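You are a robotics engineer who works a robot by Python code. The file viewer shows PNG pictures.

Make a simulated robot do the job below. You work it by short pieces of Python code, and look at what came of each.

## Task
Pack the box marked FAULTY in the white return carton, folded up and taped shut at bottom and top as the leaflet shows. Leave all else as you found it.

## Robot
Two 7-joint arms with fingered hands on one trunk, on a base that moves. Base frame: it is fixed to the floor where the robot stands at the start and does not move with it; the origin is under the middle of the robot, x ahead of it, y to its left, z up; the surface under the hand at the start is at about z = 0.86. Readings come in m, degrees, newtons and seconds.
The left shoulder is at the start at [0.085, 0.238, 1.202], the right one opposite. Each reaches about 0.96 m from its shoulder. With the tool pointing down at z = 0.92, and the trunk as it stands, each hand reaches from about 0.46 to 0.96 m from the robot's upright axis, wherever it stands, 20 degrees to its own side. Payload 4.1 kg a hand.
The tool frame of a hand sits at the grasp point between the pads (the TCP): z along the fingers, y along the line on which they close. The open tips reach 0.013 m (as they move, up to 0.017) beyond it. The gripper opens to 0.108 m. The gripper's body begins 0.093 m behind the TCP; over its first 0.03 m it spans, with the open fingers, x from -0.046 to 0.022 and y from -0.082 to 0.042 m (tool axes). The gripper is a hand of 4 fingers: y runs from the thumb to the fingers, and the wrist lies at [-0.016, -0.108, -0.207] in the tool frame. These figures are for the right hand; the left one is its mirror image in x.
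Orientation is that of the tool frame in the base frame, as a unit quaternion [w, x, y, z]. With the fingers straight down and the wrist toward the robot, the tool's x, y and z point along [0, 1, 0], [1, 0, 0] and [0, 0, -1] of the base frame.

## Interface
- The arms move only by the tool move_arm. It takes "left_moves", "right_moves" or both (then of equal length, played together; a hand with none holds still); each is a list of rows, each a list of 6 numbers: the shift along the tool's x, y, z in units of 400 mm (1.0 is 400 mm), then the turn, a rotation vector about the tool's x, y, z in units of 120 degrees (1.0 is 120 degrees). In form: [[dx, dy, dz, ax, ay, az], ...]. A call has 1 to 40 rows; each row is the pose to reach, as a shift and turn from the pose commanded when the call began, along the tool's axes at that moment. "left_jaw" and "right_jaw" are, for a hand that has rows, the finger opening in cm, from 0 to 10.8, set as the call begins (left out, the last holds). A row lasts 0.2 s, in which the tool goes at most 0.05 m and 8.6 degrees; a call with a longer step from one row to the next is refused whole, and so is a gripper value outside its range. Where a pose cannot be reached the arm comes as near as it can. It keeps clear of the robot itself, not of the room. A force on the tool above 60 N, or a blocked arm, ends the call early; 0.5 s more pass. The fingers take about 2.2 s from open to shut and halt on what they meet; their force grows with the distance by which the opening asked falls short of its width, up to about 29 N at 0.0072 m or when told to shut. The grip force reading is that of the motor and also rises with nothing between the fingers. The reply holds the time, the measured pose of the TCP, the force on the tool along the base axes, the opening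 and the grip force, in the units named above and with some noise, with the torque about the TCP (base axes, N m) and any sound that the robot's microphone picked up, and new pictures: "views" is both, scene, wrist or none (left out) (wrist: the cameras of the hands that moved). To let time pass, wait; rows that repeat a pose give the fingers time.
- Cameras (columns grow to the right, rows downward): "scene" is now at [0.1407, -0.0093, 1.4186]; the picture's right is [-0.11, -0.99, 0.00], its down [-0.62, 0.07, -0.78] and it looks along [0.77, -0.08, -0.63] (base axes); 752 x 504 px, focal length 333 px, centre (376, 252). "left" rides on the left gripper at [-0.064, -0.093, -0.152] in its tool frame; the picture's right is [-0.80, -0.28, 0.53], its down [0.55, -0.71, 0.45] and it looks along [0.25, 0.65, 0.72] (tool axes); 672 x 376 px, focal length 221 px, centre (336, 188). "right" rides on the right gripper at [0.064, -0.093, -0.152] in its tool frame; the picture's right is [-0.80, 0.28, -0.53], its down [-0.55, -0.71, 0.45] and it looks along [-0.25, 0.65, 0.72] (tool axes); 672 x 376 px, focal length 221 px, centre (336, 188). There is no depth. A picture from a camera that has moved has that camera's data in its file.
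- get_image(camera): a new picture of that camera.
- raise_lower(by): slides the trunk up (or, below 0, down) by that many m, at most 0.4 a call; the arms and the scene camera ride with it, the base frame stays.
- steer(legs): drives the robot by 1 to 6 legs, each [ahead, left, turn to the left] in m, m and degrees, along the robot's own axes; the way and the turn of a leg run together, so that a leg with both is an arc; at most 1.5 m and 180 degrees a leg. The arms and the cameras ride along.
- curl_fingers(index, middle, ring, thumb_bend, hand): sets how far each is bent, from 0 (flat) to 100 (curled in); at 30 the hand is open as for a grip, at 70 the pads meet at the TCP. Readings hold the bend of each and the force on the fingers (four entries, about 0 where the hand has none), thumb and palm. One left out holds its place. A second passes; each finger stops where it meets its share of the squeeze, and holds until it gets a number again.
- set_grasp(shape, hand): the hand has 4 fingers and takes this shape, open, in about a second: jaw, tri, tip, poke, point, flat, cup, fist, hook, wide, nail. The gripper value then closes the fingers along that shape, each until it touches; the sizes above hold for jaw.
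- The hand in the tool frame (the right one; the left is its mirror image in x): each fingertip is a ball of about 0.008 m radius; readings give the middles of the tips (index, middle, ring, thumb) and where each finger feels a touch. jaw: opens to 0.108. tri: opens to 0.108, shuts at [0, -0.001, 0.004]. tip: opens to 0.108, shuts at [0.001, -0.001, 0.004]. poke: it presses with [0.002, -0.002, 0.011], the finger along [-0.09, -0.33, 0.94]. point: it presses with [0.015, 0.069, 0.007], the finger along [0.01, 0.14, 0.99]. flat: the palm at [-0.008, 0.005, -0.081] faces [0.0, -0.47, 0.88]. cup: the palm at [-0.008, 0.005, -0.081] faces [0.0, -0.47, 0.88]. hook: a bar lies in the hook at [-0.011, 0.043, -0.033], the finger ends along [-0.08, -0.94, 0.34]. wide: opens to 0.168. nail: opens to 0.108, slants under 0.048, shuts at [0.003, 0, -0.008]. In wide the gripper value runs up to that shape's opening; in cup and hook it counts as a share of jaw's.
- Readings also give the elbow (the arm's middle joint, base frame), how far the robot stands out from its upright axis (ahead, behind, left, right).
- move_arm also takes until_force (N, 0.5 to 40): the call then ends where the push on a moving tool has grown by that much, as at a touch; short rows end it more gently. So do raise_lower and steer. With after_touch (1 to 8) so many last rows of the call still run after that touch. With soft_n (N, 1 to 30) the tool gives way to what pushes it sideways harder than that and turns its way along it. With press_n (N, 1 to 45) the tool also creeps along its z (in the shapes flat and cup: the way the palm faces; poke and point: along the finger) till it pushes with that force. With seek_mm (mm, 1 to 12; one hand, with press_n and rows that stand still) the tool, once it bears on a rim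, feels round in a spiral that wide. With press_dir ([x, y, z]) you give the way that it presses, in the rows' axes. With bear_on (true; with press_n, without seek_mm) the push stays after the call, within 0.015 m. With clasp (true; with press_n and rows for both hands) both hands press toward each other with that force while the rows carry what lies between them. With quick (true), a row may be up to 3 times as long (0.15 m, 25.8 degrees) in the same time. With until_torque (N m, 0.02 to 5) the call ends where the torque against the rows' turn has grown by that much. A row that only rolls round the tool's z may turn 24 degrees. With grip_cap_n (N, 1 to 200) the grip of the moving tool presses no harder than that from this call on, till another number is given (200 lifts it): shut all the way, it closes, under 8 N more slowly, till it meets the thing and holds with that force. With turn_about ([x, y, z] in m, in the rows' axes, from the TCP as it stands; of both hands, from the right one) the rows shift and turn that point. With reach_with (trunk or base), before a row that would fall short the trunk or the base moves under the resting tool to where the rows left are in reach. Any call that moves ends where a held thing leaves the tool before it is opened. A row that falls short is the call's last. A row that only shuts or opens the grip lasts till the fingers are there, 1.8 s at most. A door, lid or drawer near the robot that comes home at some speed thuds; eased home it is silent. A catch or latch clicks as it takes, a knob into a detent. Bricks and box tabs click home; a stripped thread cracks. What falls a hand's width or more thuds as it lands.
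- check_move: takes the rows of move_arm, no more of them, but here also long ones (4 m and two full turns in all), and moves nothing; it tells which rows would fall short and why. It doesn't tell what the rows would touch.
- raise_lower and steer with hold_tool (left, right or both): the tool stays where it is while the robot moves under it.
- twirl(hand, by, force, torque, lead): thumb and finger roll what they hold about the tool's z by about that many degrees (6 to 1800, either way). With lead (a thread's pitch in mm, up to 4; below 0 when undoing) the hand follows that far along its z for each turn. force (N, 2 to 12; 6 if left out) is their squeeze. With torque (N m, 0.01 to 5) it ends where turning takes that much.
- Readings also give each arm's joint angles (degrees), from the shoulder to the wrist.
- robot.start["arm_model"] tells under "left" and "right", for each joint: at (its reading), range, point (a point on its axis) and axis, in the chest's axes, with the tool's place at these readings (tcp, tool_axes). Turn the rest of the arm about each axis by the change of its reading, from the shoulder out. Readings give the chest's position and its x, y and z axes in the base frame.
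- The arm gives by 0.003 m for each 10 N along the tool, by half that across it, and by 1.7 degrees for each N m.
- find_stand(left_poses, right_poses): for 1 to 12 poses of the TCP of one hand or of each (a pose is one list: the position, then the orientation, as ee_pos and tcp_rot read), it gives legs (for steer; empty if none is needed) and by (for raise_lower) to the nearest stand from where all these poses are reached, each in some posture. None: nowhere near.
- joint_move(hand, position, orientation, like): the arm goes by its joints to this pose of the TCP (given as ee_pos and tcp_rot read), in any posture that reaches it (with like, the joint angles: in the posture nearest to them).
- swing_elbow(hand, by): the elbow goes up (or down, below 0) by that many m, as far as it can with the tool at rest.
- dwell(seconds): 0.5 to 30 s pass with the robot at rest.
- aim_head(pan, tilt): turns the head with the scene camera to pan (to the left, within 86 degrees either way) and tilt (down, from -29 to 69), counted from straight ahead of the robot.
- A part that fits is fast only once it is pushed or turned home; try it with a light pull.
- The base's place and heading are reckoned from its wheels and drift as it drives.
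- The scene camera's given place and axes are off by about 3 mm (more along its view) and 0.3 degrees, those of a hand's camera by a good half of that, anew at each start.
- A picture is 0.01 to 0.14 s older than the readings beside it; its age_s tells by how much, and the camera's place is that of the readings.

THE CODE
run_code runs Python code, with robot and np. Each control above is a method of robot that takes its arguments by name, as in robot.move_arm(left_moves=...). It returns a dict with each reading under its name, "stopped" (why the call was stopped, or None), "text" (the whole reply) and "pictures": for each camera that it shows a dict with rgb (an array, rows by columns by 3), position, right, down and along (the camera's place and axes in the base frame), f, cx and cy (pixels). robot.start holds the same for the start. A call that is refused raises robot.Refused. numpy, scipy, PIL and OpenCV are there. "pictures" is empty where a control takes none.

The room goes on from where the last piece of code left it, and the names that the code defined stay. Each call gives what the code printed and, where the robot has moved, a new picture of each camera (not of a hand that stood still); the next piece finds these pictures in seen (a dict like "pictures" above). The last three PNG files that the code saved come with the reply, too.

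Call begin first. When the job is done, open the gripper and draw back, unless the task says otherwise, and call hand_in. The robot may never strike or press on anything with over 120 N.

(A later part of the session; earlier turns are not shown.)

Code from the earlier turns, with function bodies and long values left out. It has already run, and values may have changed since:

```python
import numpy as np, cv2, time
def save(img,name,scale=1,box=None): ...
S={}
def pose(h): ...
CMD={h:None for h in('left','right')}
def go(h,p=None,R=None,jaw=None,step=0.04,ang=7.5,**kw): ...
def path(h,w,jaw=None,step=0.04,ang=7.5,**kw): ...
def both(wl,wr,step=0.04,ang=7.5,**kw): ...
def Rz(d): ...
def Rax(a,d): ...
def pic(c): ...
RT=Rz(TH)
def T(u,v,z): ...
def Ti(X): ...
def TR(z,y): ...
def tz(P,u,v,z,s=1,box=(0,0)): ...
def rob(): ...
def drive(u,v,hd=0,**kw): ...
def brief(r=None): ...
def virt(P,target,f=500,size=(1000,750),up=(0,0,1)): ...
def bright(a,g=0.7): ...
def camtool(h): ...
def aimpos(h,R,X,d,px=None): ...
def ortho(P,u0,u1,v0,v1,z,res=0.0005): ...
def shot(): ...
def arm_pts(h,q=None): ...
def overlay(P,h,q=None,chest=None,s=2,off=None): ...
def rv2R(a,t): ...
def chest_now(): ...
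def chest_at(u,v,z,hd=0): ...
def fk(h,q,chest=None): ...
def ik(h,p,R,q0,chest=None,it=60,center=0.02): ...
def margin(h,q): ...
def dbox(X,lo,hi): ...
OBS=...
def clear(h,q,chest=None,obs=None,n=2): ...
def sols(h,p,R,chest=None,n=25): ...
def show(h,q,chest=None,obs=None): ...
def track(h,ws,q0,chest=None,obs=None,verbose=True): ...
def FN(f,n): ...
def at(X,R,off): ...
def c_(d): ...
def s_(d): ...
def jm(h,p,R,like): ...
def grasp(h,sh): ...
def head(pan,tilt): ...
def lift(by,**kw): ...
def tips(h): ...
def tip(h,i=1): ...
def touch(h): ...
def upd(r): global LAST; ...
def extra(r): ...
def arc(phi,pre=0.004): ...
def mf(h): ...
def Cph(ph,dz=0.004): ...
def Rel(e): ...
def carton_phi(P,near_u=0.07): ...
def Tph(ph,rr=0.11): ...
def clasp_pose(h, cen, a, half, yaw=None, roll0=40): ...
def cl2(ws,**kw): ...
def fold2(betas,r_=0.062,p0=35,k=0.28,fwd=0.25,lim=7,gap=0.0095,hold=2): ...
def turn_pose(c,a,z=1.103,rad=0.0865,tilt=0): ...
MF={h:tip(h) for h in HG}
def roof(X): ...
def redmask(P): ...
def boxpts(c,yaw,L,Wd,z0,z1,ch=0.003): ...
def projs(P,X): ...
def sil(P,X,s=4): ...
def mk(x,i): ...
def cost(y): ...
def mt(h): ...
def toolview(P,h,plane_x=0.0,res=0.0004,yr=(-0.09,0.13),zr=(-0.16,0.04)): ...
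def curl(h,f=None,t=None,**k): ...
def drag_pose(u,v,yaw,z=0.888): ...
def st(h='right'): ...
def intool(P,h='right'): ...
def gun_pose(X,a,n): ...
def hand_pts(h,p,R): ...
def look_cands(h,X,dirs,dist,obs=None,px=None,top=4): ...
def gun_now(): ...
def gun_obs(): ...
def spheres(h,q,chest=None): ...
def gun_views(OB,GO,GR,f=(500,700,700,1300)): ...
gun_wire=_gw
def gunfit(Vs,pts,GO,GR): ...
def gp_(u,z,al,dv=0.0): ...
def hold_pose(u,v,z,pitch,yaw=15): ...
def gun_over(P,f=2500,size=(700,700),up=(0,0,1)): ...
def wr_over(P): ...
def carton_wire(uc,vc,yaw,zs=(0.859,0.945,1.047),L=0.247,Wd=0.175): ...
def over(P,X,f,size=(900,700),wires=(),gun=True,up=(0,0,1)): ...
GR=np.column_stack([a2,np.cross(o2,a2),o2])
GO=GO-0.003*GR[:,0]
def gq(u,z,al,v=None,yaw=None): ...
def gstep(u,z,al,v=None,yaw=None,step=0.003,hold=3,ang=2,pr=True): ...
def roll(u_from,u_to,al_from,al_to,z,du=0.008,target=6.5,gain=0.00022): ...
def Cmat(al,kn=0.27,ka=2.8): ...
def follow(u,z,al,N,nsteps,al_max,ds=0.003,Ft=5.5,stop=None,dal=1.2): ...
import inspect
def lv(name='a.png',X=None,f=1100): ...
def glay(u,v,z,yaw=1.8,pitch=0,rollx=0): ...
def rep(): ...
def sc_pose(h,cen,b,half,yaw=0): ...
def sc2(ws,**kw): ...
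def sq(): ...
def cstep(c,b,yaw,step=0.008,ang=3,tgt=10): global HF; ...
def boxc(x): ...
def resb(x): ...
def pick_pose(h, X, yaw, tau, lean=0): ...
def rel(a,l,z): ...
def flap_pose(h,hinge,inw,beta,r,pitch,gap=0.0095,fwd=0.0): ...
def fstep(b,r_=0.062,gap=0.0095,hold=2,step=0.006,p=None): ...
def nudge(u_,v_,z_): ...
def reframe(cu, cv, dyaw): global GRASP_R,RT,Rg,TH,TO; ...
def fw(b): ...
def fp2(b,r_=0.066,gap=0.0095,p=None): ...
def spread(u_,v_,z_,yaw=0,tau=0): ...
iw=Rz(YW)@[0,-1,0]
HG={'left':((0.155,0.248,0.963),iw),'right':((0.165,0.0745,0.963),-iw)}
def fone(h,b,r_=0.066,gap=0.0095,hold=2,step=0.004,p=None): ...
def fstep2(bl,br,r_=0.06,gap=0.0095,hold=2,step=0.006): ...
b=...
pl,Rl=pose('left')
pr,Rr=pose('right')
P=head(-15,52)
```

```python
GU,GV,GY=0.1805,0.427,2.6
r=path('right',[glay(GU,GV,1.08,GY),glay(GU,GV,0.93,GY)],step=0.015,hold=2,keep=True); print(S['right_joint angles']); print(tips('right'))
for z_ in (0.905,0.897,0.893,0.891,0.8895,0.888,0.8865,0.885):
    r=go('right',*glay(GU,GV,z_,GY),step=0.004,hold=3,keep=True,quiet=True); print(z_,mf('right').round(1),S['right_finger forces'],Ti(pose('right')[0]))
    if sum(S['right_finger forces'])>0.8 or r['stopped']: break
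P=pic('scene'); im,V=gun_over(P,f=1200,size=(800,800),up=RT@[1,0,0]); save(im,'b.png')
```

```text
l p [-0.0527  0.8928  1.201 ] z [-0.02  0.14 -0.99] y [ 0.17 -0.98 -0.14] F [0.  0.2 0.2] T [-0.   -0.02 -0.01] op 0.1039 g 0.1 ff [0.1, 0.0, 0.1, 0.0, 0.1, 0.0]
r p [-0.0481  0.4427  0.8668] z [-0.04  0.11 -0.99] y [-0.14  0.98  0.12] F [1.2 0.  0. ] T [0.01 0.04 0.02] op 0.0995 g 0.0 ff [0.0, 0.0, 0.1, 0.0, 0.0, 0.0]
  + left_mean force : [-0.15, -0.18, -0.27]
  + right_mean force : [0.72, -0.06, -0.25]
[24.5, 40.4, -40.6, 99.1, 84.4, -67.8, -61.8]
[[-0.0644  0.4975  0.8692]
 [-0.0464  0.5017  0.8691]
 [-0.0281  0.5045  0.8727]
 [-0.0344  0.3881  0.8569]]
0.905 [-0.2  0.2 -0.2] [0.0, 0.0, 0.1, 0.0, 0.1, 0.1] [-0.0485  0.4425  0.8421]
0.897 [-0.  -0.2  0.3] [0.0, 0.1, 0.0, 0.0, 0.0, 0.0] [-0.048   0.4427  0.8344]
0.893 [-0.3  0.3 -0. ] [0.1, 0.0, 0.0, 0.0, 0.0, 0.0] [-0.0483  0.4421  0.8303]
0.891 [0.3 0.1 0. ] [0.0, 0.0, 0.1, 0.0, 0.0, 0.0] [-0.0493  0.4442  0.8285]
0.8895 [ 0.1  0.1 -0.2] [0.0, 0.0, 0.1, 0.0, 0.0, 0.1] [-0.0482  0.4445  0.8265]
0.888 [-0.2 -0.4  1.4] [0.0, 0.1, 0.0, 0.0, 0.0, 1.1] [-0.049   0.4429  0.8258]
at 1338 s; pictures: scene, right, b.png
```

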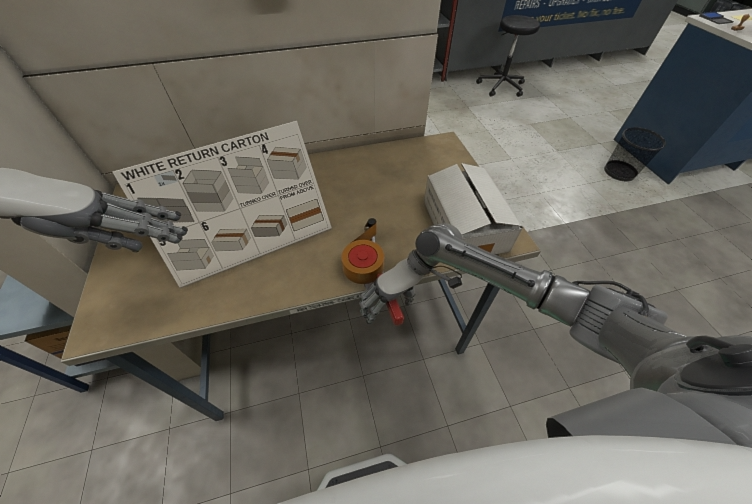

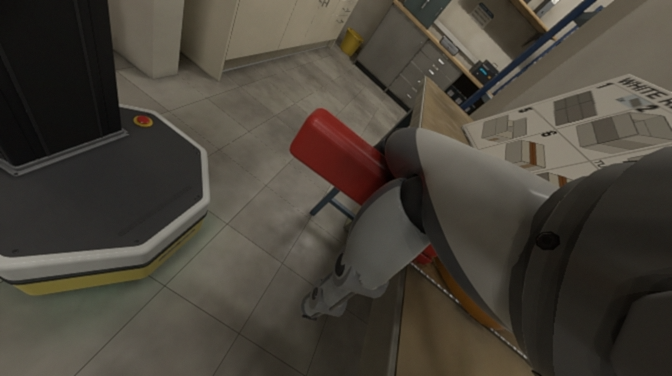

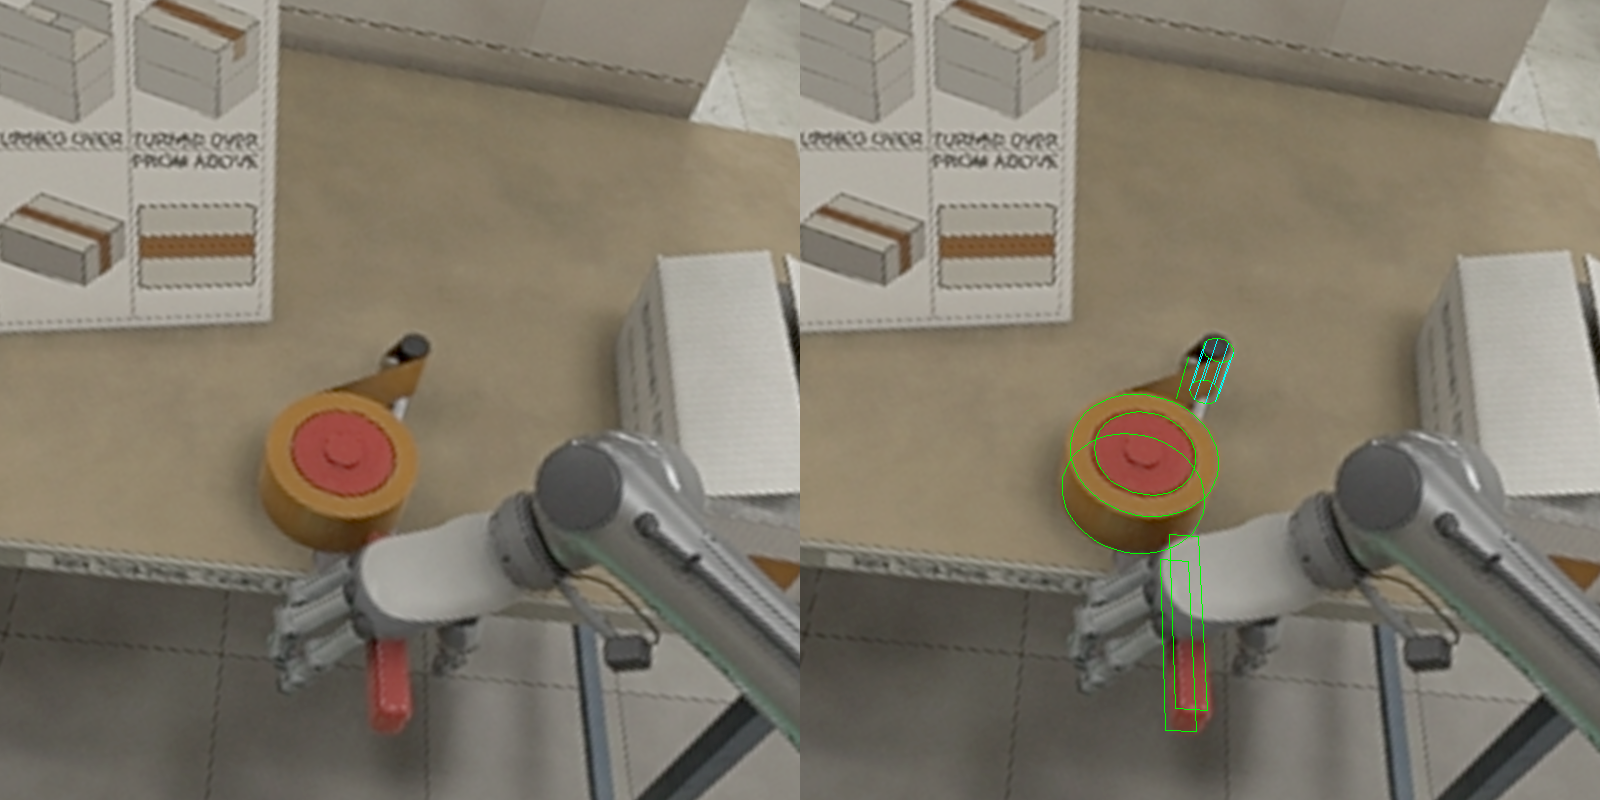

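```python
for f_ in (50,65,80,90,100,100,100,100,100):
    curl('right',f_); rep()
curl('right',t=72); rep()
HOLDING=True
r=go('right',*glay(GU,GV,0.905,GY),step=0.003,hold=3,keep=True); 
P=pic('scene'); im,V=gun_over(P,f=1200,size=(800,800),up=RT@[1,0,0]); save(im,'b.png')
```

```text
[49.0, 50.0, 50.0, 34.0] [0.0, 0.0, 0.0, 0.0, 0.0, 1.1] [ 0.5759 -0.7199  0.2   ] [0.07, -0.04, 0.02] None
[68.0, 65.0, 65.0, 34.0] [0.7, 0.0, 0.0, 0.0, 0.0, 1.0] [0.4049 0.31   1.5   ] [-0.03, 0.0, 0.01] None
[81.0, 80.0, 80.0, 36.0] [2.0, 0.0, 0.0, 0.0, 0.0, 1.2] [0.144  1.2959 0.2   ] [-0.07, 0.0, -0.03] None
[83.0, 89.0, 89.0, 17.0] [0.0, 0.1, 0.0, 0.1, 0.1, 0.8] [ 0.581  -0.0491  2.3   ] [0.0, -0.03, 0.0] None
[88.0, 97.0, 97.0, 16.0] [0.1, 9.6, 16.1, 0.0, 0.0, 16.6] [0.5574 2.7238 0.9   ] [0.07, 0.16, 0.16] None
[91.0, 95.0, 96.0, 16.0] [6.5, 14.7, 24.6, 0.0, 0.1, 8.4] [ 0.6623 -1.1231 -0.1   ] [0.06, 0.14, -0.17] None
[94.0, 98.0, 98.0, 17.0] [2.4, 10.6, 34.8, 0.0, 0.1, 21.2] [1.5856 2.6713 1.3   ] [0.08, 0.18, 0.1] None
[95.0, 97.0, 98.0, 17.0] [10.6, 21.8, 47.0, 0.0, 0.0, 19.2] [0.0474 0.3574 0.1   ] [0.09, 0.16, 0.06] None
[95.0, 98.0, 98.0, 17.0] [16.9, 16.5, 46.0, 0.1, 0.0, 24.1] [-0.7114  0.5421 -0.6   ] [0.05, 0.12, -0.03] None
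[96.0, 98.0, 98.0, 32.0] [38.2, 18.6, 54.0, 0.0, 0.1, 28.1] [-0.8791  2.0192 -0.6   ] [0.06, 0.16, 0.08] None
l p [-0.053   0.8915  1.1999] z [-0.03  0.14 -0.99] y [ 0.17 -0.98 -0.14] F [-0.4  0.2 -0.3] T [-0.02 -0.03 -0.03] op 0.1039 g 0.1 ff [0.0, 0.1, 0.0, 0.0, 0.1, 0.1]
r p [-0.0486  0.4428  0.8427] z [-0.04  0.11 -0.99] y [-0.14  0.98  0.12] F [-0.3 -0.3 -3.9] T [-0.13  0.45  0.01] op 0.0454 g 70.6 ff [39.2, 19.9, 55.1, 0.0, 0.0, 27.6]
  + left_mean force : [0.01, 0.21, 0.08]
  + right_mean force : [-0.01, 0.08, -4.12]
  touch r [[-0.05, 0.427, 0.895], [-0.035, 0.433, 0.892], [-0.018, 0.457, 0.893], None]
at 1351 s; pictures: scene, right, b.png
```

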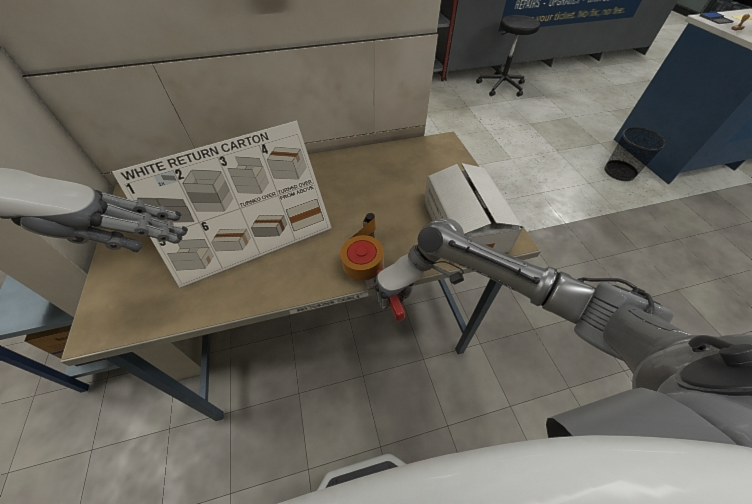

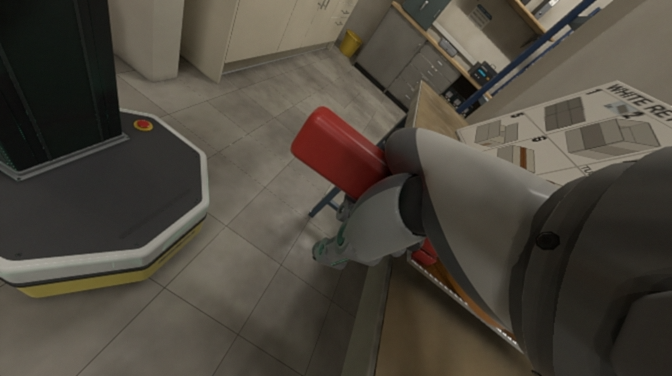

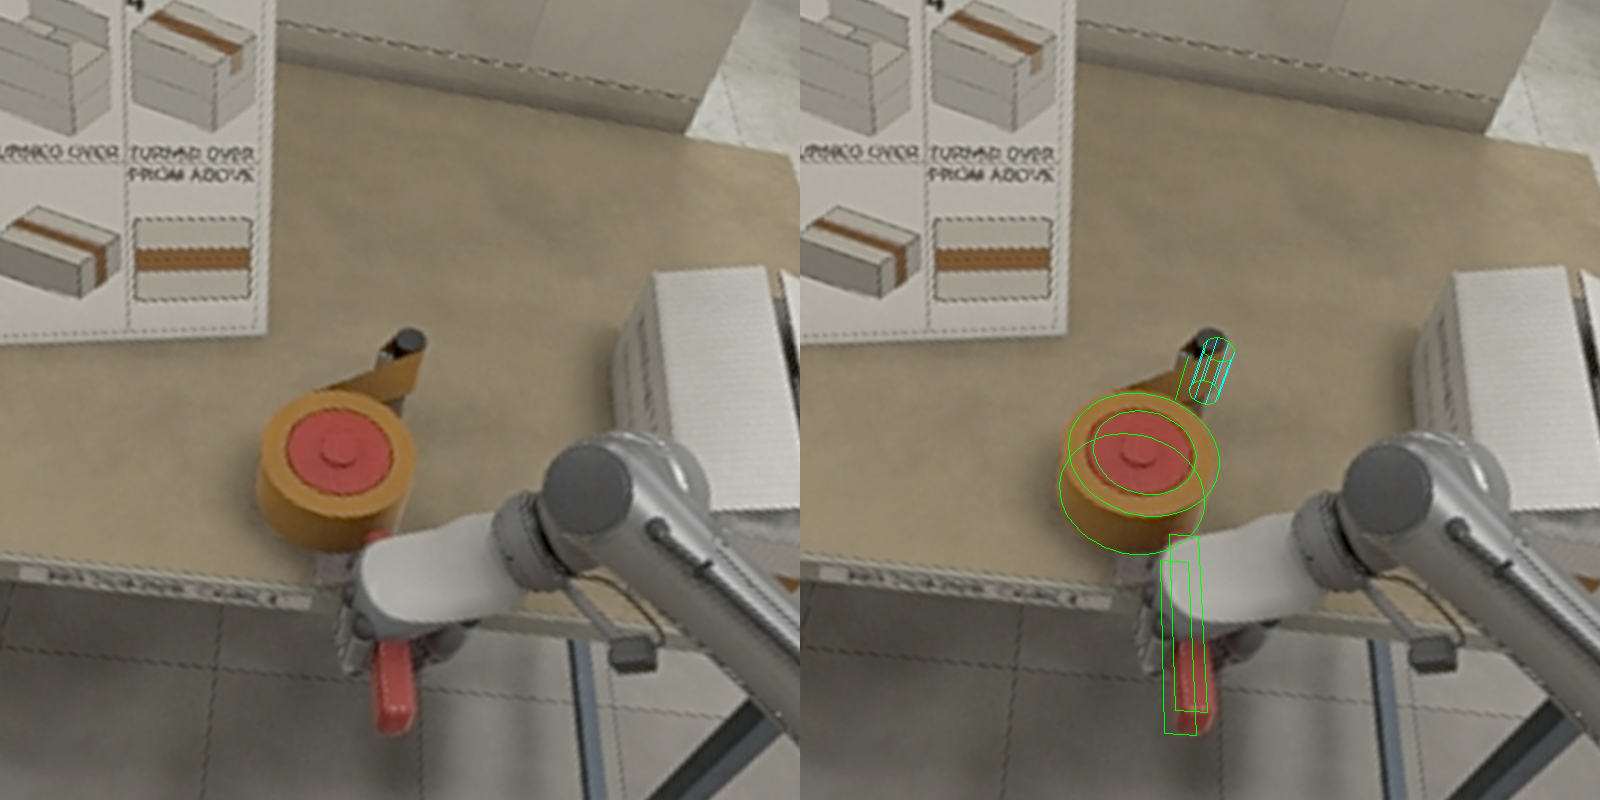

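```python
r=go('right',*glay(GU-0.02,GV,1.06,GY),step=0.015,hold=1,keep=True); print(S['right_joint angles'],S['right_bend'])
SEAM,GYAW,UC,ZTOP=0.163,-3.0,0.15,0.963
ch=chest_at(-0.54,0.285,1.30)
obsT={'carton':lambda X:dbox(X,(0.028,0.07,0.859),(0.275,0.255,0.963))}
stroke=[gq(0.30,1.03,-8),gq(0.28,0.92,-8),gq(0.27,0.975,-8),gq(0.17,0.975,6),gq(0.10,0.975,24),gq(0.04,0.975,42),gq(0.02,0.94,55),gq(0.03,0.915,55),gq(0.035,0.915,45),gq(-0.06,0.93,55)]
print('from present'); q=track('right',[gq(0.25,1.08,30)]+stroke,S['right_joint angles'],ch,obsT)
print('other branch'); q0,e=ik('right',*gq(0.05,0.975,45),[23,55,-72,128,59,46,23],ch); q=track('right',stroke[5::-1],q0,ch,obsT)
```

```text
l p [-0.0532  0.8913  1.1999] z [-0.03  0.14 -0.99] y [ 0.17 -0.98 -0.14] F [-0.4 -0.8  0. ] T [-0.01  0.03  0.  ] op 0.1039 g 0.1 ff [0.1, 0.0, 0.0, 0.0, 0.0, 0.0]
r p [-0.0685  0.4425  0.9976] z [-0.04  0.11 -0.99] y [-0.14  0.98  0.12] F [-0.6 -1.2 -3.8] T [-0.12  0.47 -0.01] op 0.0454 g 70.8 ff [39.2, 19.7, 55.6, 0.0, 0.0, 27.7]
  touch r [[-0.071, 0.427, 1.049], [-0.055, 0.432, 1.048], [-0.038, 0.457, 1.048], None]
[26.9, 48.9, -34.6, 118.1, 89.1, -72.7, -45.8] [96.0, 98.0, 98.0, 33.0]
from present
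r [0.162 0.226 1.291] [ 35.  28. -17. 108.  79. -14.  36.] m 29 err 0.0 elb [-0.22 -0.1   1.05] (0.059, 'palm', 'carton')
r [0.361 0.215 1.253] [ 60.  23. -16.  63.  80. -33.  55.] m 41 err 0.0 elb [-0.11 -0.03  1.16] (0.17, 'fore', 'carton')
r [0.341 0.216 1.143] [ 51.  20. -14.  62.  87. -31.  40.] m 43 err 0.0 elb [-0.14 -0.02  1.11] (0.113, 'wrist', 'carton')
r [0.331 0.217 1.198] [ 51.  23. -17.  71.  77. -31.  57.] m 44 err 0.0 elb [-0.14 -0.04  1.11] (0.141, 'wrist', 'carton')
r [0.175 0.225 1.205] [ 30.  22. -17. 107.  54. -27.  68.] m 37 err 0.0 elb [-0.25 -0.07  1.01] (0.148, 'wrist', 'carton')
r [0.034 0.232 1.195] [ 13.  26. -23. 126.  50. -13.  55.] m 18 err 0.0 elb [-0.35 -0.11  0.97] (0.127, 'wrist', 'carton')
r [-0.09   0.239  1.163] [  4.  39. -40. 133.  42.  15.  43.] m 11 err 0.0 elb [-0.42 -0.18  1.  ] (0.132, 'wrist', 'carton')
r [-0.149  0.242  1.093] [  4.  44. -55. 124.  26.  40.  39.] m 13 err 0.0 elb [-0.43 -0.2   1.01] (0.162, 'wrist', 'carton')
r [-0.139  0.241  1.068] [  5.  43. -56. 118.  26.  44.  40.] m 26 err 0.0 elb [-0.42 -0.2   1.01] (0.154, 'palm', 'carton')
r [-0.105  0.24   1.095] [  5.  42. -50. 124.  34.  31.  44.] m 20 err 0.0 elb [-0.42 -0.19  1.  ] (0.142, 'palm', 'carton')
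r [-0.229  0.246  1.083] [ -6.  45. -58. 129.  18.  41.  37.] m 15 err 0.0 elb [-0.5  -0.21  1.01] (0.161, 'palm', 'carton')
other branch
r [-0.09   0.239  1.163] [ 22.  57. -59. 137.  78.  36.  15.] m 7 err 0.0 elb [-0.33 -0.25  1.1 ] (0.16, 'wrist', 'carton')
r [0.034 0.232 1.195] [ 37.  58. -51. 128. 115.  27.  13.] m 8 err 0.0 elb [-0.26 -0.24  1.15] (0.125, 'wrist', 'carton')
r [0.175 0.225 1.205] [ 58.  57. -62. 107. 132.  19.  27.] m 19 err 0.0 elb [-0.18 -0.21  1.23] (0.12, 'wrist', 'carton')
r [0.331 0.217 1.198] [ 63.  39. -50.  71. 112.  -9.  51.] m 33 err 0.0 elb [-0.12 -0.11  1.21] (0.145, 'wrist', 'carton')
r [0.341 0.216 1.143] [ 55.  29. -33.  62. 109. -20.  36.] m 52 err 0.0 elb [-0.13 -0.07  1.15] (0.112, 'wrist', 'carton')
r [0.361 0.215 1.253] [ 65.  34. -38.  63. 100. -20.  55.] m 54 err 0.0 elb [-0.11 -0.08  1.21] (0.139, 'wrist', 'carton')
at 1354 s; pictures: scene, right
```

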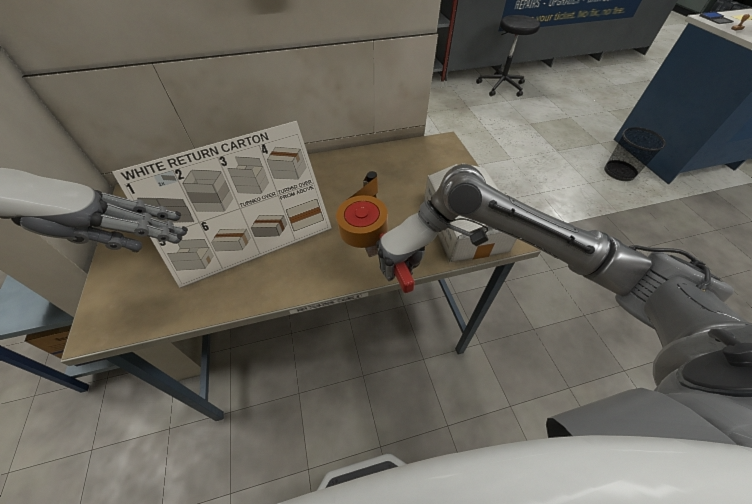

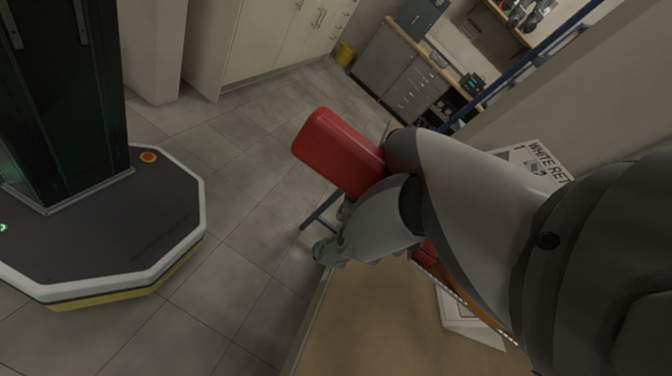

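```python
r=go('right',*glay(GU-0.02,GV,1.14,GY),step=0.02,quiet=True)
r=drive(-0.55,0.28,0)
r=path('right',[gq(0.20,1.13,45),gq(0.24,1.13,-8)],step=0.02,ang=4,hold=2,keep=True)
lift(-0.07)
print(S['right_joint angles'],S['left_joint angles'],gun_now()[0],Ti(pose('left')[0]))
P=head(-8,42); im,V=gun_over(P,f=1300,size=(800,800)); save(im,'b.png')
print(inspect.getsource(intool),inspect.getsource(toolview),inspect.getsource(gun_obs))
```

```text
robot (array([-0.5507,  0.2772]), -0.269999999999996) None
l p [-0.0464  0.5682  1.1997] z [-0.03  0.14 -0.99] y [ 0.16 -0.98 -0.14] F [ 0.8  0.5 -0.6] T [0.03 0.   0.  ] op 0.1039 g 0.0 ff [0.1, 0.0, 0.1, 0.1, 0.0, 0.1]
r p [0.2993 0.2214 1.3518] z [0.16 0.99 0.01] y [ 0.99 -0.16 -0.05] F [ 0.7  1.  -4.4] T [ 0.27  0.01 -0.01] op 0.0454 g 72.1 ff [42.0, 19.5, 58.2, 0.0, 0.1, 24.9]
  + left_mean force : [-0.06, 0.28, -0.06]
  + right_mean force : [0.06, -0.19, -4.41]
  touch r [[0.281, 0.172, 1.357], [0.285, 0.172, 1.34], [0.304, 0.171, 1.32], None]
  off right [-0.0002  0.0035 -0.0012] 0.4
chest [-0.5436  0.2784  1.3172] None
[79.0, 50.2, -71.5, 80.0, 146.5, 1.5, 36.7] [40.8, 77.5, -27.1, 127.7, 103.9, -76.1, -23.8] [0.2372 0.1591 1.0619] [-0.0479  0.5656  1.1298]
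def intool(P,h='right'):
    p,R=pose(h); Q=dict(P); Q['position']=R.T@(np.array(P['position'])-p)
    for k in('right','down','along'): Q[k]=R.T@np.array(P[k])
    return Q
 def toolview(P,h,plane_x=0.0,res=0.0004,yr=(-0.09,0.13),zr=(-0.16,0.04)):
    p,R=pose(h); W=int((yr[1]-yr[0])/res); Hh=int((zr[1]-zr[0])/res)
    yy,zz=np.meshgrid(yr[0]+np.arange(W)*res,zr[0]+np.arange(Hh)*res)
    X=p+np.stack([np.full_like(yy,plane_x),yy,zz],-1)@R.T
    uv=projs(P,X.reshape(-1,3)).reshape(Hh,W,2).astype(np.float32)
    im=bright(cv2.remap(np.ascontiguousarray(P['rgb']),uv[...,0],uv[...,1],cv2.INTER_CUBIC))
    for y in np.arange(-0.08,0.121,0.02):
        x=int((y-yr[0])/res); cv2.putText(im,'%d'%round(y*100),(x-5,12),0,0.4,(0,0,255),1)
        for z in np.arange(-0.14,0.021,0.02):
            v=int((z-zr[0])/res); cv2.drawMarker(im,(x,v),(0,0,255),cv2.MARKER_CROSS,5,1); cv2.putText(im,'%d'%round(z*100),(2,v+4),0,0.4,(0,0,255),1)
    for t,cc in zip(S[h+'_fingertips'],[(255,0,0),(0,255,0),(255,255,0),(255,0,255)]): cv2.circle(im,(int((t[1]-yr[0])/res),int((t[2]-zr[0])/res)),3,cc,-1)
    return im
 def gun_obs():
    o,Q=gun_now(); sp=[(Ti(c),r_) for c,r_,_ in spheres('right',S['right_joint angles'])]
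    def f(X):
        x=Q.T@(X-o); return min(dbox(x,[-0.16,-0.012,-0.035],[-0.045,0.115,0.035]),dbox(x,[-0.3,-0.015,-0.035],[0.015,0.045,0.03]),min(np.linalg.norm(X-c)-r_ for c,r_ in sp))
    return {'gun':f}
at 1370 s; pictures: scene, right, left, b.png
```

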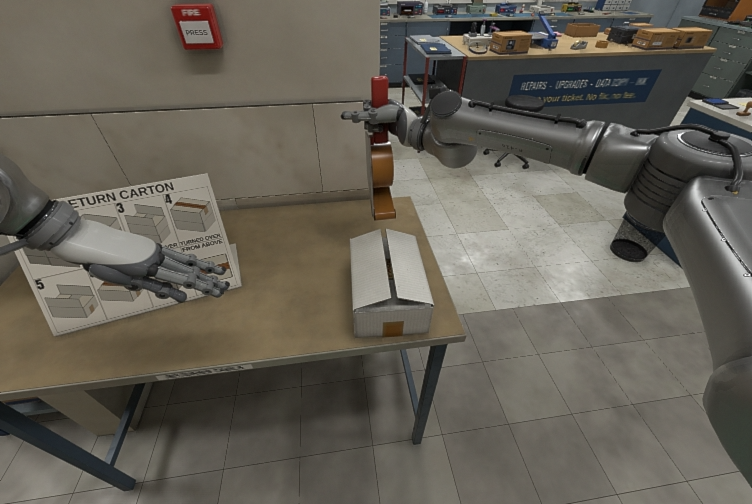

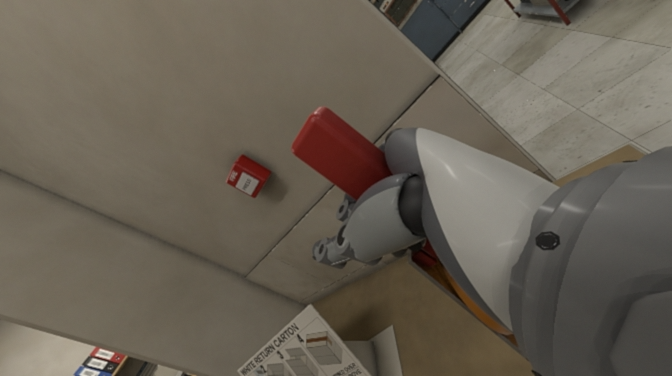

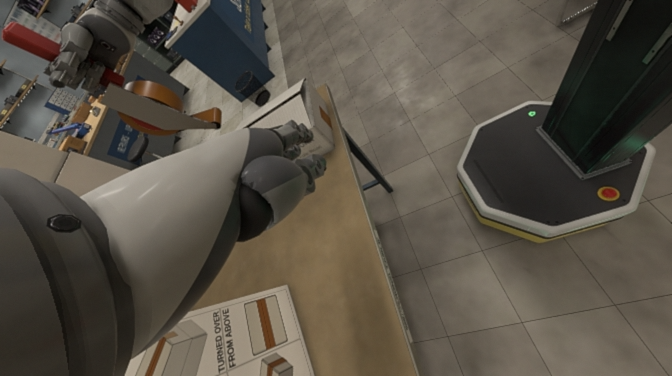

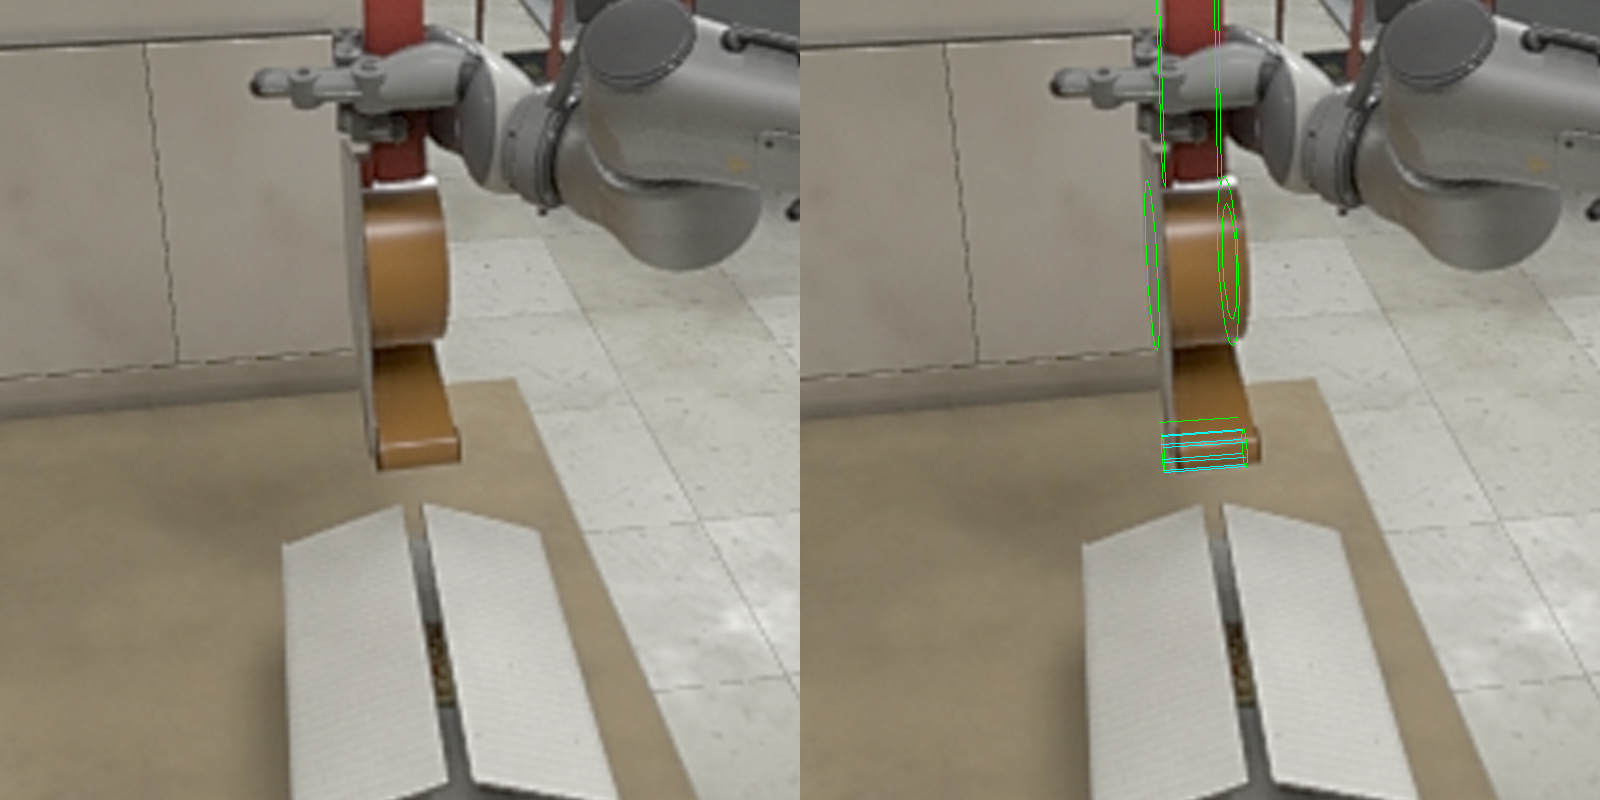

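```python
r=upd(robot.swing_elbow(hand='right',by=-0.12)); CMD['right']=None; print(S['right_joint angles'])
r=go('right',*gq(0.22,1.07,0),hold=3,keep=True,quiet=True)
X=gun_now()[0]+[0.01,0,0.03]
ob={**gun_obs(),'carton':lambda X:dbox(X,(0.028,0.07,0.859),(0.275,0.255,1.0))}
OBS.pop('gun',None)
C1=look_cands('left',X,(0.15,-1,-0.1),0.33,ob,top=2)
C2=look_cands('left',X,(0.75,-0.55,-0.35),0.33,ob,top=2)
C3=look_cands('left',X,(-0.35,-0.9,-0.3),0.33,ob,top=2)
```

```text
[78.9, 50.2, -71.4, 79.9, 146.4, 1.5, 36.6]
240 [0.26 0.35 1.03] [ 52.  27. -26.  54. 111. -48.   0.] 50.0 (0.076, 'wrist', 'leaflet') 0.071
340 [0.29 0.33 1.19] [  60.   21.   -1.   46.  120.  -71. -103.] 44.0 (0.085, 'wrist', 'leaflet') 0.094
20 [0.17 0.33 1.19] [ 35.  24. -32. 114.  -1. -51.  37.] 30.0 (0.092, 'tip', 'gun') 0.107
0 [0.16 0.34 1.15] [ 32.  22. -31. 115.  -4. -56.  55.] 29.0 (0.133, 'tip', 'gun') 0.123
at 1372 s; pictures: scene, right
```

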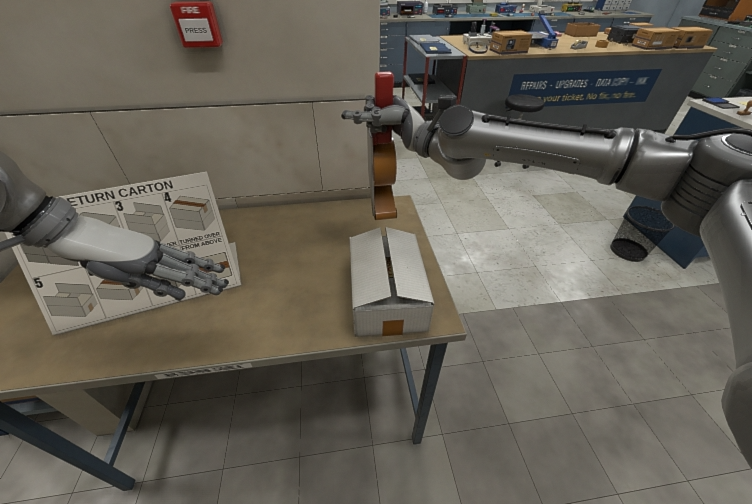

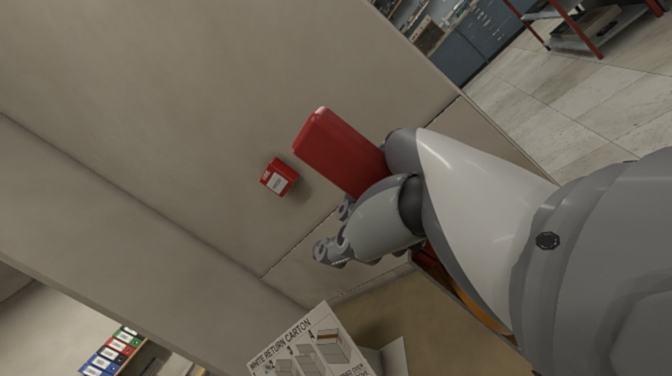

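```python
r=go('right',*gq(0.18,1.15,10),step=0.02,quiet=True)
r=jm('right',*gq(0.15,1.15,10),like=[40,30,-15,100,60,-30,70])
OB=[]
def still(): 
    r=upd(robot.dwell(seconds=0.6))
r=go('right',*gq(0.13,1.09,10),step=0.02,hold=3,keep=True,quiet=True); still()
OB+=[intool(pic('scene')),intool(pic('left'))]
ws=[gq(0.10,1.10,15,v=0.20,yaw=-45)]; ws2=[gq(0.13,1.10,10,v=0.20,yaw=0),gq(0.10,1.08,20,v=0.27,yaw=45)]
q=track('right',ws+ws2,S['right_joint angles'],None,ob if False else {'carton':ob['carton']})
```

```text
l p [-0.0468  0.5656  1.1289] z [-0.03  0.14 -0.99] y [ 0.16 -0.98 -0.14] F [-0.8 -0.2  0.1] T [-0.04 -0.02  0.01] op 0.1039 g 0.1 ff [0.1, 0.1, 0.1, 0.0, 0.1, 0.0]
r p [0.138  0.2267 1.3807] z [0.16 0.99 0.05] y [ 0.95 -0.17  0.26] F [-0.4 -0.6 -3.5] T [0.26 0.16 0.02] op 0.0457 g 71.9 ff [42.7, 19.5, 57.4, 0.0, 0.1, 24.0]
  touch r [[0.119, 0.177, 1.38], [0.128, 0.178, 1.366], [0.153, 0.176, 1.353], None]
[103.2, 66.7, -100.9, 118.5, 139.3, 38.5, 45.7]
r [0.121 0.269 1.328] [ 66.  41. -55. 126. 160.  86. -29.] m 0 err 0.004 elb [-0.13 -0.12  1.24] (0.215, 'wrist', 'carton')
r [0.116 0.263 1.33 ] [ 82.  63. -79. 119. 143.  32.  29.] m 0 err 0.006 elb [-0.17 -0.21  1.37] (0.218, 'wrist', 'carton')
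r [0.017 0.277 1.304] [ 75.  55. -89. 100.  43.  51. 113.] m 26 err 0.0 elb [-0.15 -0.18  1.31] (0.137, 'wrist', 'carton')
at 1377 s; pictures: scene, right
```

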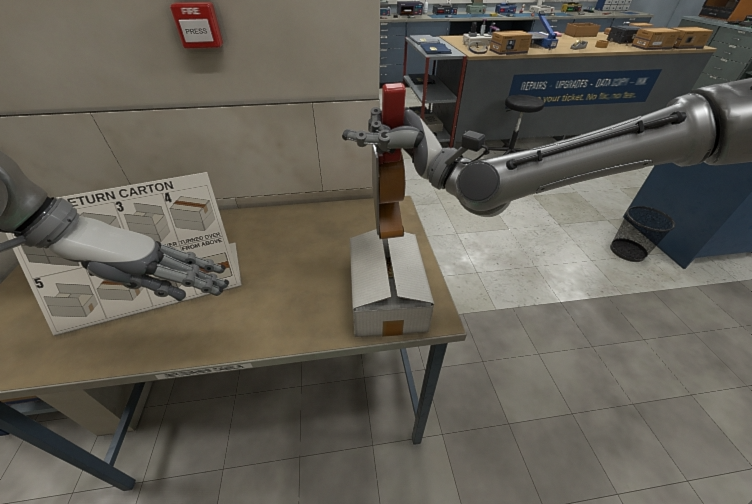

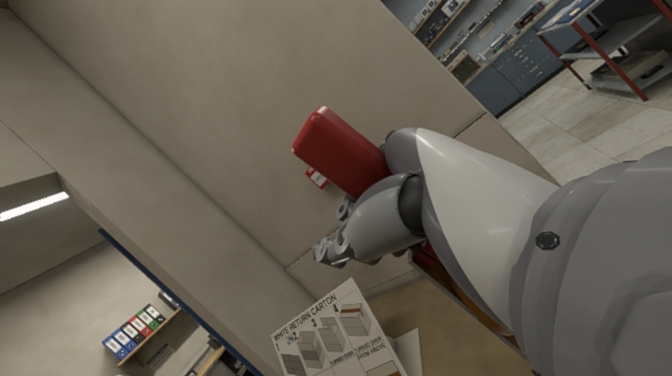

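```python
print(S['right_joint angles'])
tg=gq(0.16,1.10,10)
ss=sols('right',*tg,n=40)
for q_ in ss: show('right',q_)
r=upd(robot.swing_elbow(hand='right',by=-0.2)); CMD['right']=None; print(r['text'][-400:], S['right_joint angles'],Ti(S['right_elbow']))
```

```text
[96.2, 65.5, -101.5, 121.8, 133.8, 44.2, 43.8]
r [  55.   55.  -45.   95. -111.   -1.  -93.] m 49.0 elb [-0.19 -0.21  1.23] wr [0.02 0.04 1.28] [(0.364, 'wrist', 'table'), (0.44, 'palm', 'wall')]
r [  90.   63. -101.   95.  -78.  -35. -102.] m 46.0 elb [-0.17 -0.2   1.4 ] wr [0.02 0.04 1.28] [(0.365, 'wrist', 'table'), (0.44, 'palm', 'wall')]
r [  46.   45.  -33.   94.  -84.    7. -132.] m 40.0 elb [-0.2  -0.18  1.16] wr [0.02 0.04 1.28] [(0.317, 'fore', 'table'), (0.44, 'palm', 'wall')]
r [ 41.  37. -31. 111.  24. -18. 112.] m 33.0 elb [-0.21 -0.15  1.11] wr [0.02 0.04 1.28] [(0.288, 'elbow', 'table'), (0.44, 'palm', 'wall')]
r [ 44.  43. -39. 106.   0. -11. 141.] m 31.0 elb [-0.2  -0.18  1.14] wr [0.02 0.04 1.28] [(0.297, 'fore', 'table'), (0.44, 'palm', 'wall')]
r [  38.   12.    6.   94. -108.   45. -142.] m 30.0 elb [-0.21 -0.01  1.04] wr [0.02 0.04 1.28] [(0.207, 'elbow', 'table'), (0.44, 'palm', 'wall')]
r [ 37.  12.  -4. 114.  48. -46.  68.] m 30.0 elb [-0.22 -0.01  1.03] wr [0.02 0.04 1.28] [(0.208, 'elbow', 'table'), (0.44, 'palm', 'wall')]
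r [ 105.   60. -114.  116.  130.   48.   55.] m 28.0 elb [-0.17 -0.17  1.47] wr [0.02 0.04 1.28] [(0.361, 'wrist', 'table'), (0.44, 'palm', 'wall')]
r [  48.   48.  -42.   96.  -58.   -1. -155.] m 17.0 elb [-0.2  -0.19  1.17] wr [0.02 0.04 1.28] [(0.31, 'fore', 'table'), (0.44, 'palm', 'wall')]
r [ 69.  63. -61. 112. 153.  20.  13.] m 11.0 elb [-0.19 -0.23  1.32] wr [0.02 0.04 1.28] [(0.355, 'wrist', 'table'), (0.44, 'palm', 'wall')]
r [  57.   56.  -42.  102. -156.    6.  -46.] m 8.0 elb [-0.19 -0.22  1.25] wr [0.02 0.04 1.28] [(0.356, 'wrist', 'table'), (0.44, 'palm', 'wall')]
r [ 48. -20.  30. 114.  43. -78.  39.] m 3.0 elb [-0.21  0.19  1.08] wr [0.02 0.04 1.28] [(0.234, 'elbow', 'table'), (0.44, 'palm', 'wall')]
r [ 47.  46. -43. 101. -27.  -6. 171.] m 1.0 elb [-0.2  -0.19  1.16] wr [0.02 0.04 1.28] [(0.297, 'fore', 'table'), (0.44, 'palm', 'wall')]
.1]
right_elbow: [0.1542, -0.4276, 1.2865]
right hand out of reach, approached as far as the arm can: row 1
trunk travel left (down, up): [-0.819, 0.121]
robot x, y, heading: [0.0704, 0.1888, -26.4]
stands out: [0.707, 0.289, 0.666, 0.589]
chest position: [0.0765, 0.1869, 1.3167]
chest axes: [[0.8949, -0.4463, -0.0043], [0.4463, 0.8949, -0.0004], [0.004, -0.0016, 1.0]]
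head pan, tilt: [-8.0, 42.0] [61.0, 62.8, -51.9, 116.6, 163.7, 19.0, -1.1] [-0.204  -0.2392  1.2865]
at 1378 s; pictures: scene
```

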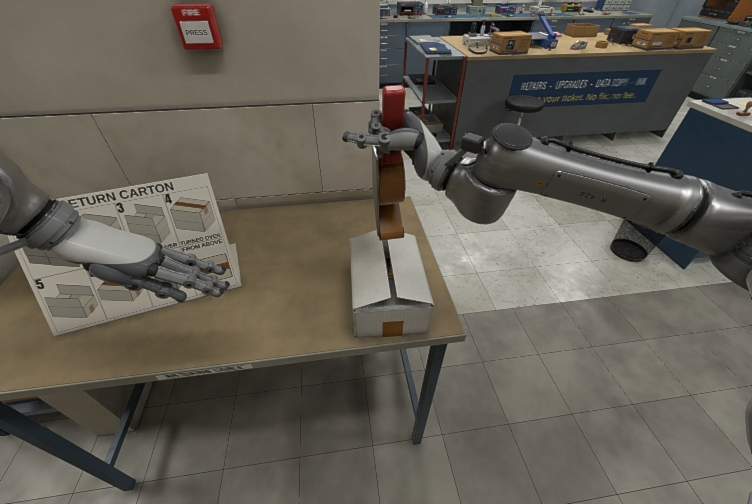

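```python
tg=gq(0.18,1.12,10)
ql,e=ik('right',*tg,[38,24,-16,112,48,-36,75],center=0); print(ql,e)
r=jm('right',*tg,like=ql); print(r['text'][-300:])
```

```text
[ 40.3112  21.8653 -12.763  110.1773  46.7509 -35.8299  78.3662] 6.4319804011739416e-06
l p [-0.0469  0.5657  1.1287] z [-0.03  0.14 -0.99] y [ 0.16 -0.98 -0.14] F [-0.6 -0.2  0.1] T [ 0.01 -0.03  0.  ] op 0.1039 g 0.1 ff [0.0, 0.0, 0.1, 0.1, 0.1, 0.0]
r p [0.169  0.2252 1.3503] z [0.16 0.99 0.05] y [ 0.95 -0.16  0.26] F [-0.7 -0.4 -3.9] T [ 0.24  0.14 -0.01] op 0.0457 g 70.1 ff [42.6, 19.5, 57.1, 0.1, 0.1, 21.4]
  touch r [[0.15, 0.176, 1.35], [0.158, 0.176, 1.335], [0.184, 0.175, 1.323], None]
[92.2, 64.1, -91.7, 112.5, 134.5, 33.7, 44.6]
.4252]
trunk travel left (down, up): [-0.824, 0.116]
robot x, y, heading: [0.0704, 0.1888, -26.4]
stands out: [0.756, 0.289, 0.666, 0.554]
chest position: [0.0762, 0.1873, 1.3158]
chest axes: [[0.8949, -0.4463, -0.0046], [0.4463, 0.8949, -0.0005], [0.0044, -0.0016, 1.0]]
head pan, tilt: [-8.0, 42.0]
at 1380 s; pictures: scene, right
```

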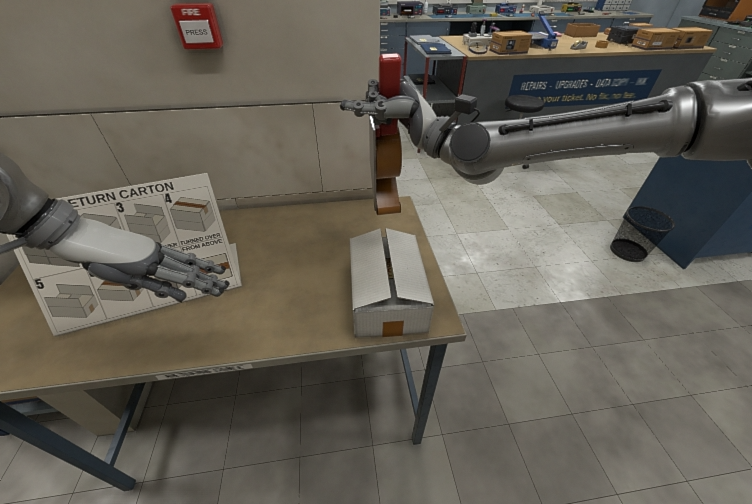

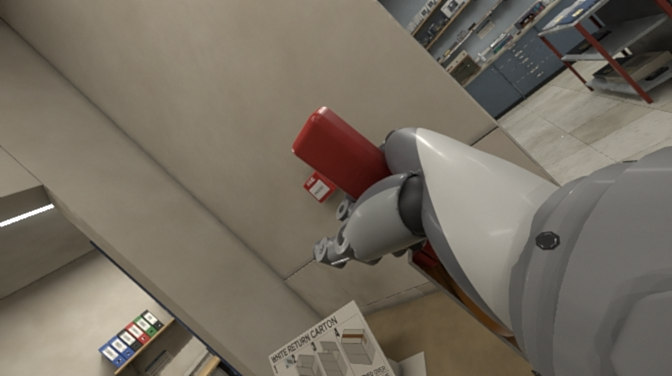

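```python
r=go('right',*gq(0.20,1.06,5),step=0.02,hold=3,keep=True,quiet=True); still()
OB=[intool(pic('scene'))]
X=gun_now()[0]+[0.01,0,0.03]
ob={**gun_obs(),'carton':lambda X:dbox(X,(0.028,0.07,0.859),(0.275,0.255,1.0))}
C2=look_cands('left',X,(0.7,-0.6,-0.35),0.32,ob,top=1)
C1=look_cands('left',X,(0.1,-1,-0.25),0.32,ob,top=3)
print(); q=track('left',[(T(0.05,0.45,1.17),C2[0][1]),C2[0]],S['left_joint angles'],None,ob); print(); q=track('left',[(T(0.1,0.42,1.12),C1[0][1]),C1[0]],S['left_joint angles'],None,ob)
```

```text
20 [0.17 0.32 1.18] [ 35.  25. -32. 114.   6. -45.  25.] 30.0 (0.068, 'tip', 'gun') 0.088
240 [0.26 0.34 1.05] [ 55.  28. -29.  57. 105. -50.  -0.] 51.0 (0.09, 'wrist', 'leaflet') 0.076
220 [0.23 0.34 1.03] [ 52.  33. -36.  66. 102. -48.  26.] 56.0 (0.091, 'tip', 'carton') 0.057
260 [0.28 0.34 1.08] [ 58.  25. -22.  49. 108. -53. -26.] 47.0 (0.08, 'wrist', 'leaflet') 0.097

l [0.05 0.45 1.17] [ 14.  40. -20. 137.  15. -43.  22.] m 5 err 0.0 elb [-0.36  0.75  1.03] (0.213, 'tip', 'gun')
l [0.17  0.323 1.185] [ 35.  24. -30. 114.   7. -45.  23.] m 10 err 0.0 elb [-0.22  0.63  1.04] (0.068, 'tip', 'gun')

l [0.1  0.42 1.12] [ 36.  54. -29. 107. 100. -40.  27.] m 20 err 0.0 elb [-0.26  0.8   1.15] (0.183, 'tip', 'leaflet')
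l [0.259 0.343 1.049] [ 54.  27. -27.  57. 102. -51.   0.] m 43 err 0.0 elb [-0.14  0.62  1.15] (0.09, 'wrist', 'leaflet')
at 1382 s; pictures: scene, right
```

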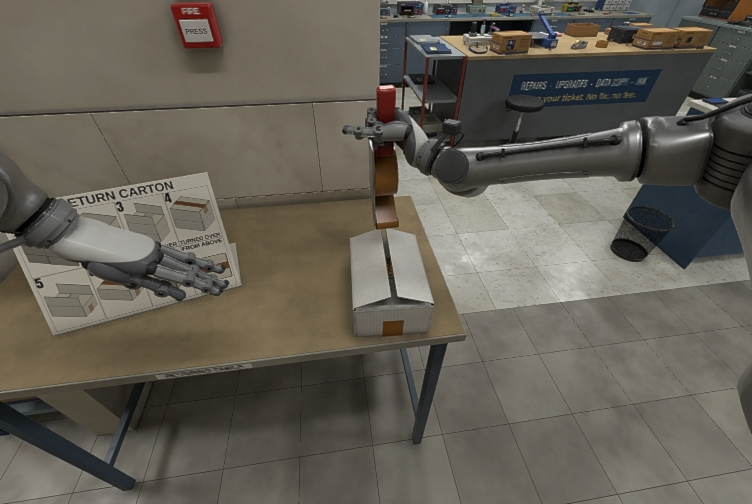

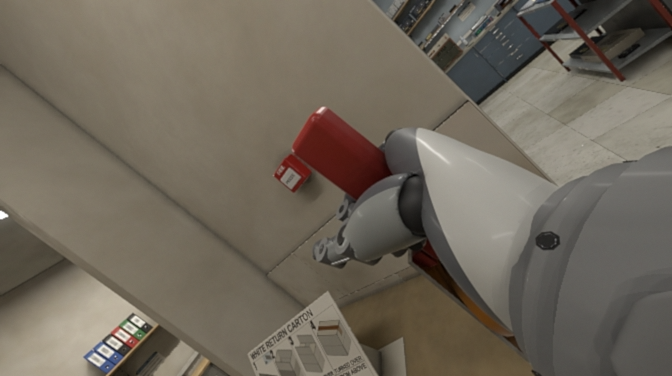

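```python
r=path('left',[(T(0.1,0.44,1.12),C1[0][1]),(C1[0][0]+RT@[-0.02,0.02,0.01],C1[0][1])],step=0.025,ang=5,hold=2); still()
OB.append(intool(pic('left')))
r=go('right',*gq(0.10,1.06,25,v=0.13,yaw=15),step=0.015,ang=3,hold=3,keep=True,quiet=True); still()
OB.append(intool(pic('left'))); Ps=intool(pic('scene'))
r=go('right',*gq(0.27,1.04,-8,v=0.15,yaw=-15),step=0.015,ang=3,hold=3,keep=True,quiet=True); still()
OB.append(intool(pic('left'))); OB.append(Ps); OB.append(intool(pic('scene')))
print(S['right_joint angles'])
def gv(OB,GO,GR,fs):
    out=[];Vs=[]
    for P,ff in zip(OB,fs):
        V=virt(P,GO+GR@[-0.04,0.015,0],ff,(600,640),up=-GR[:,0]); Vs.append(V); im=bright(V['rgb'])
        for l in gun_wire(GO,GR): cv2.polylines(im,[(projs(V,l)+0.5).round().astype(np.int32)],False,(0,255,0),1)
        out.append(im)
    save(np.vstack([np.hstack(out[:3]),np.hstack(out[3:6])]),'a.png'); return Vs
FS=(2000,1000,1100,1000,1800,2200)
Vs=gv(OB,GO,GR,FS)
```

```text
l p [0.2397 0.3619 1.0588] z [-0.18 -0.83 -0.52] y [ 0.93 -0.32  0.18] F [ 0.2 -0.7  0.2] T [0.02 0.01 0.  ] op 0.1039 g 0.0 ff [0.0, 0.1, 0.0, 0.1, 0.0, 0.0]
r p [0.2101 0.2226 1.2906] z [0.16 0.99 0.04] y [ 0.97 -0.17  0.19] F [ 0.1  0.  -4.9] T [0.25 0.08 0.03] op 0.0457 g 70.1 ff [42.1, 19.5, 57.2, 0.0, 0.0, 21.6]
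  + left_mean force : [0.49, -0.13, -0.16]
  + right_mean force : [-0.24, 0.4, -4.15]
  touch r [[0.191, 0.173, 1.292], [0.198, 0.173, 1.276], [0.222, 0.173, 1.262], None]
[91.0, 47.3, -96.0, 78.2, 142.5, 22.0, 56.0]
at 1400 s; pictures: scene, right, left, a.png
```

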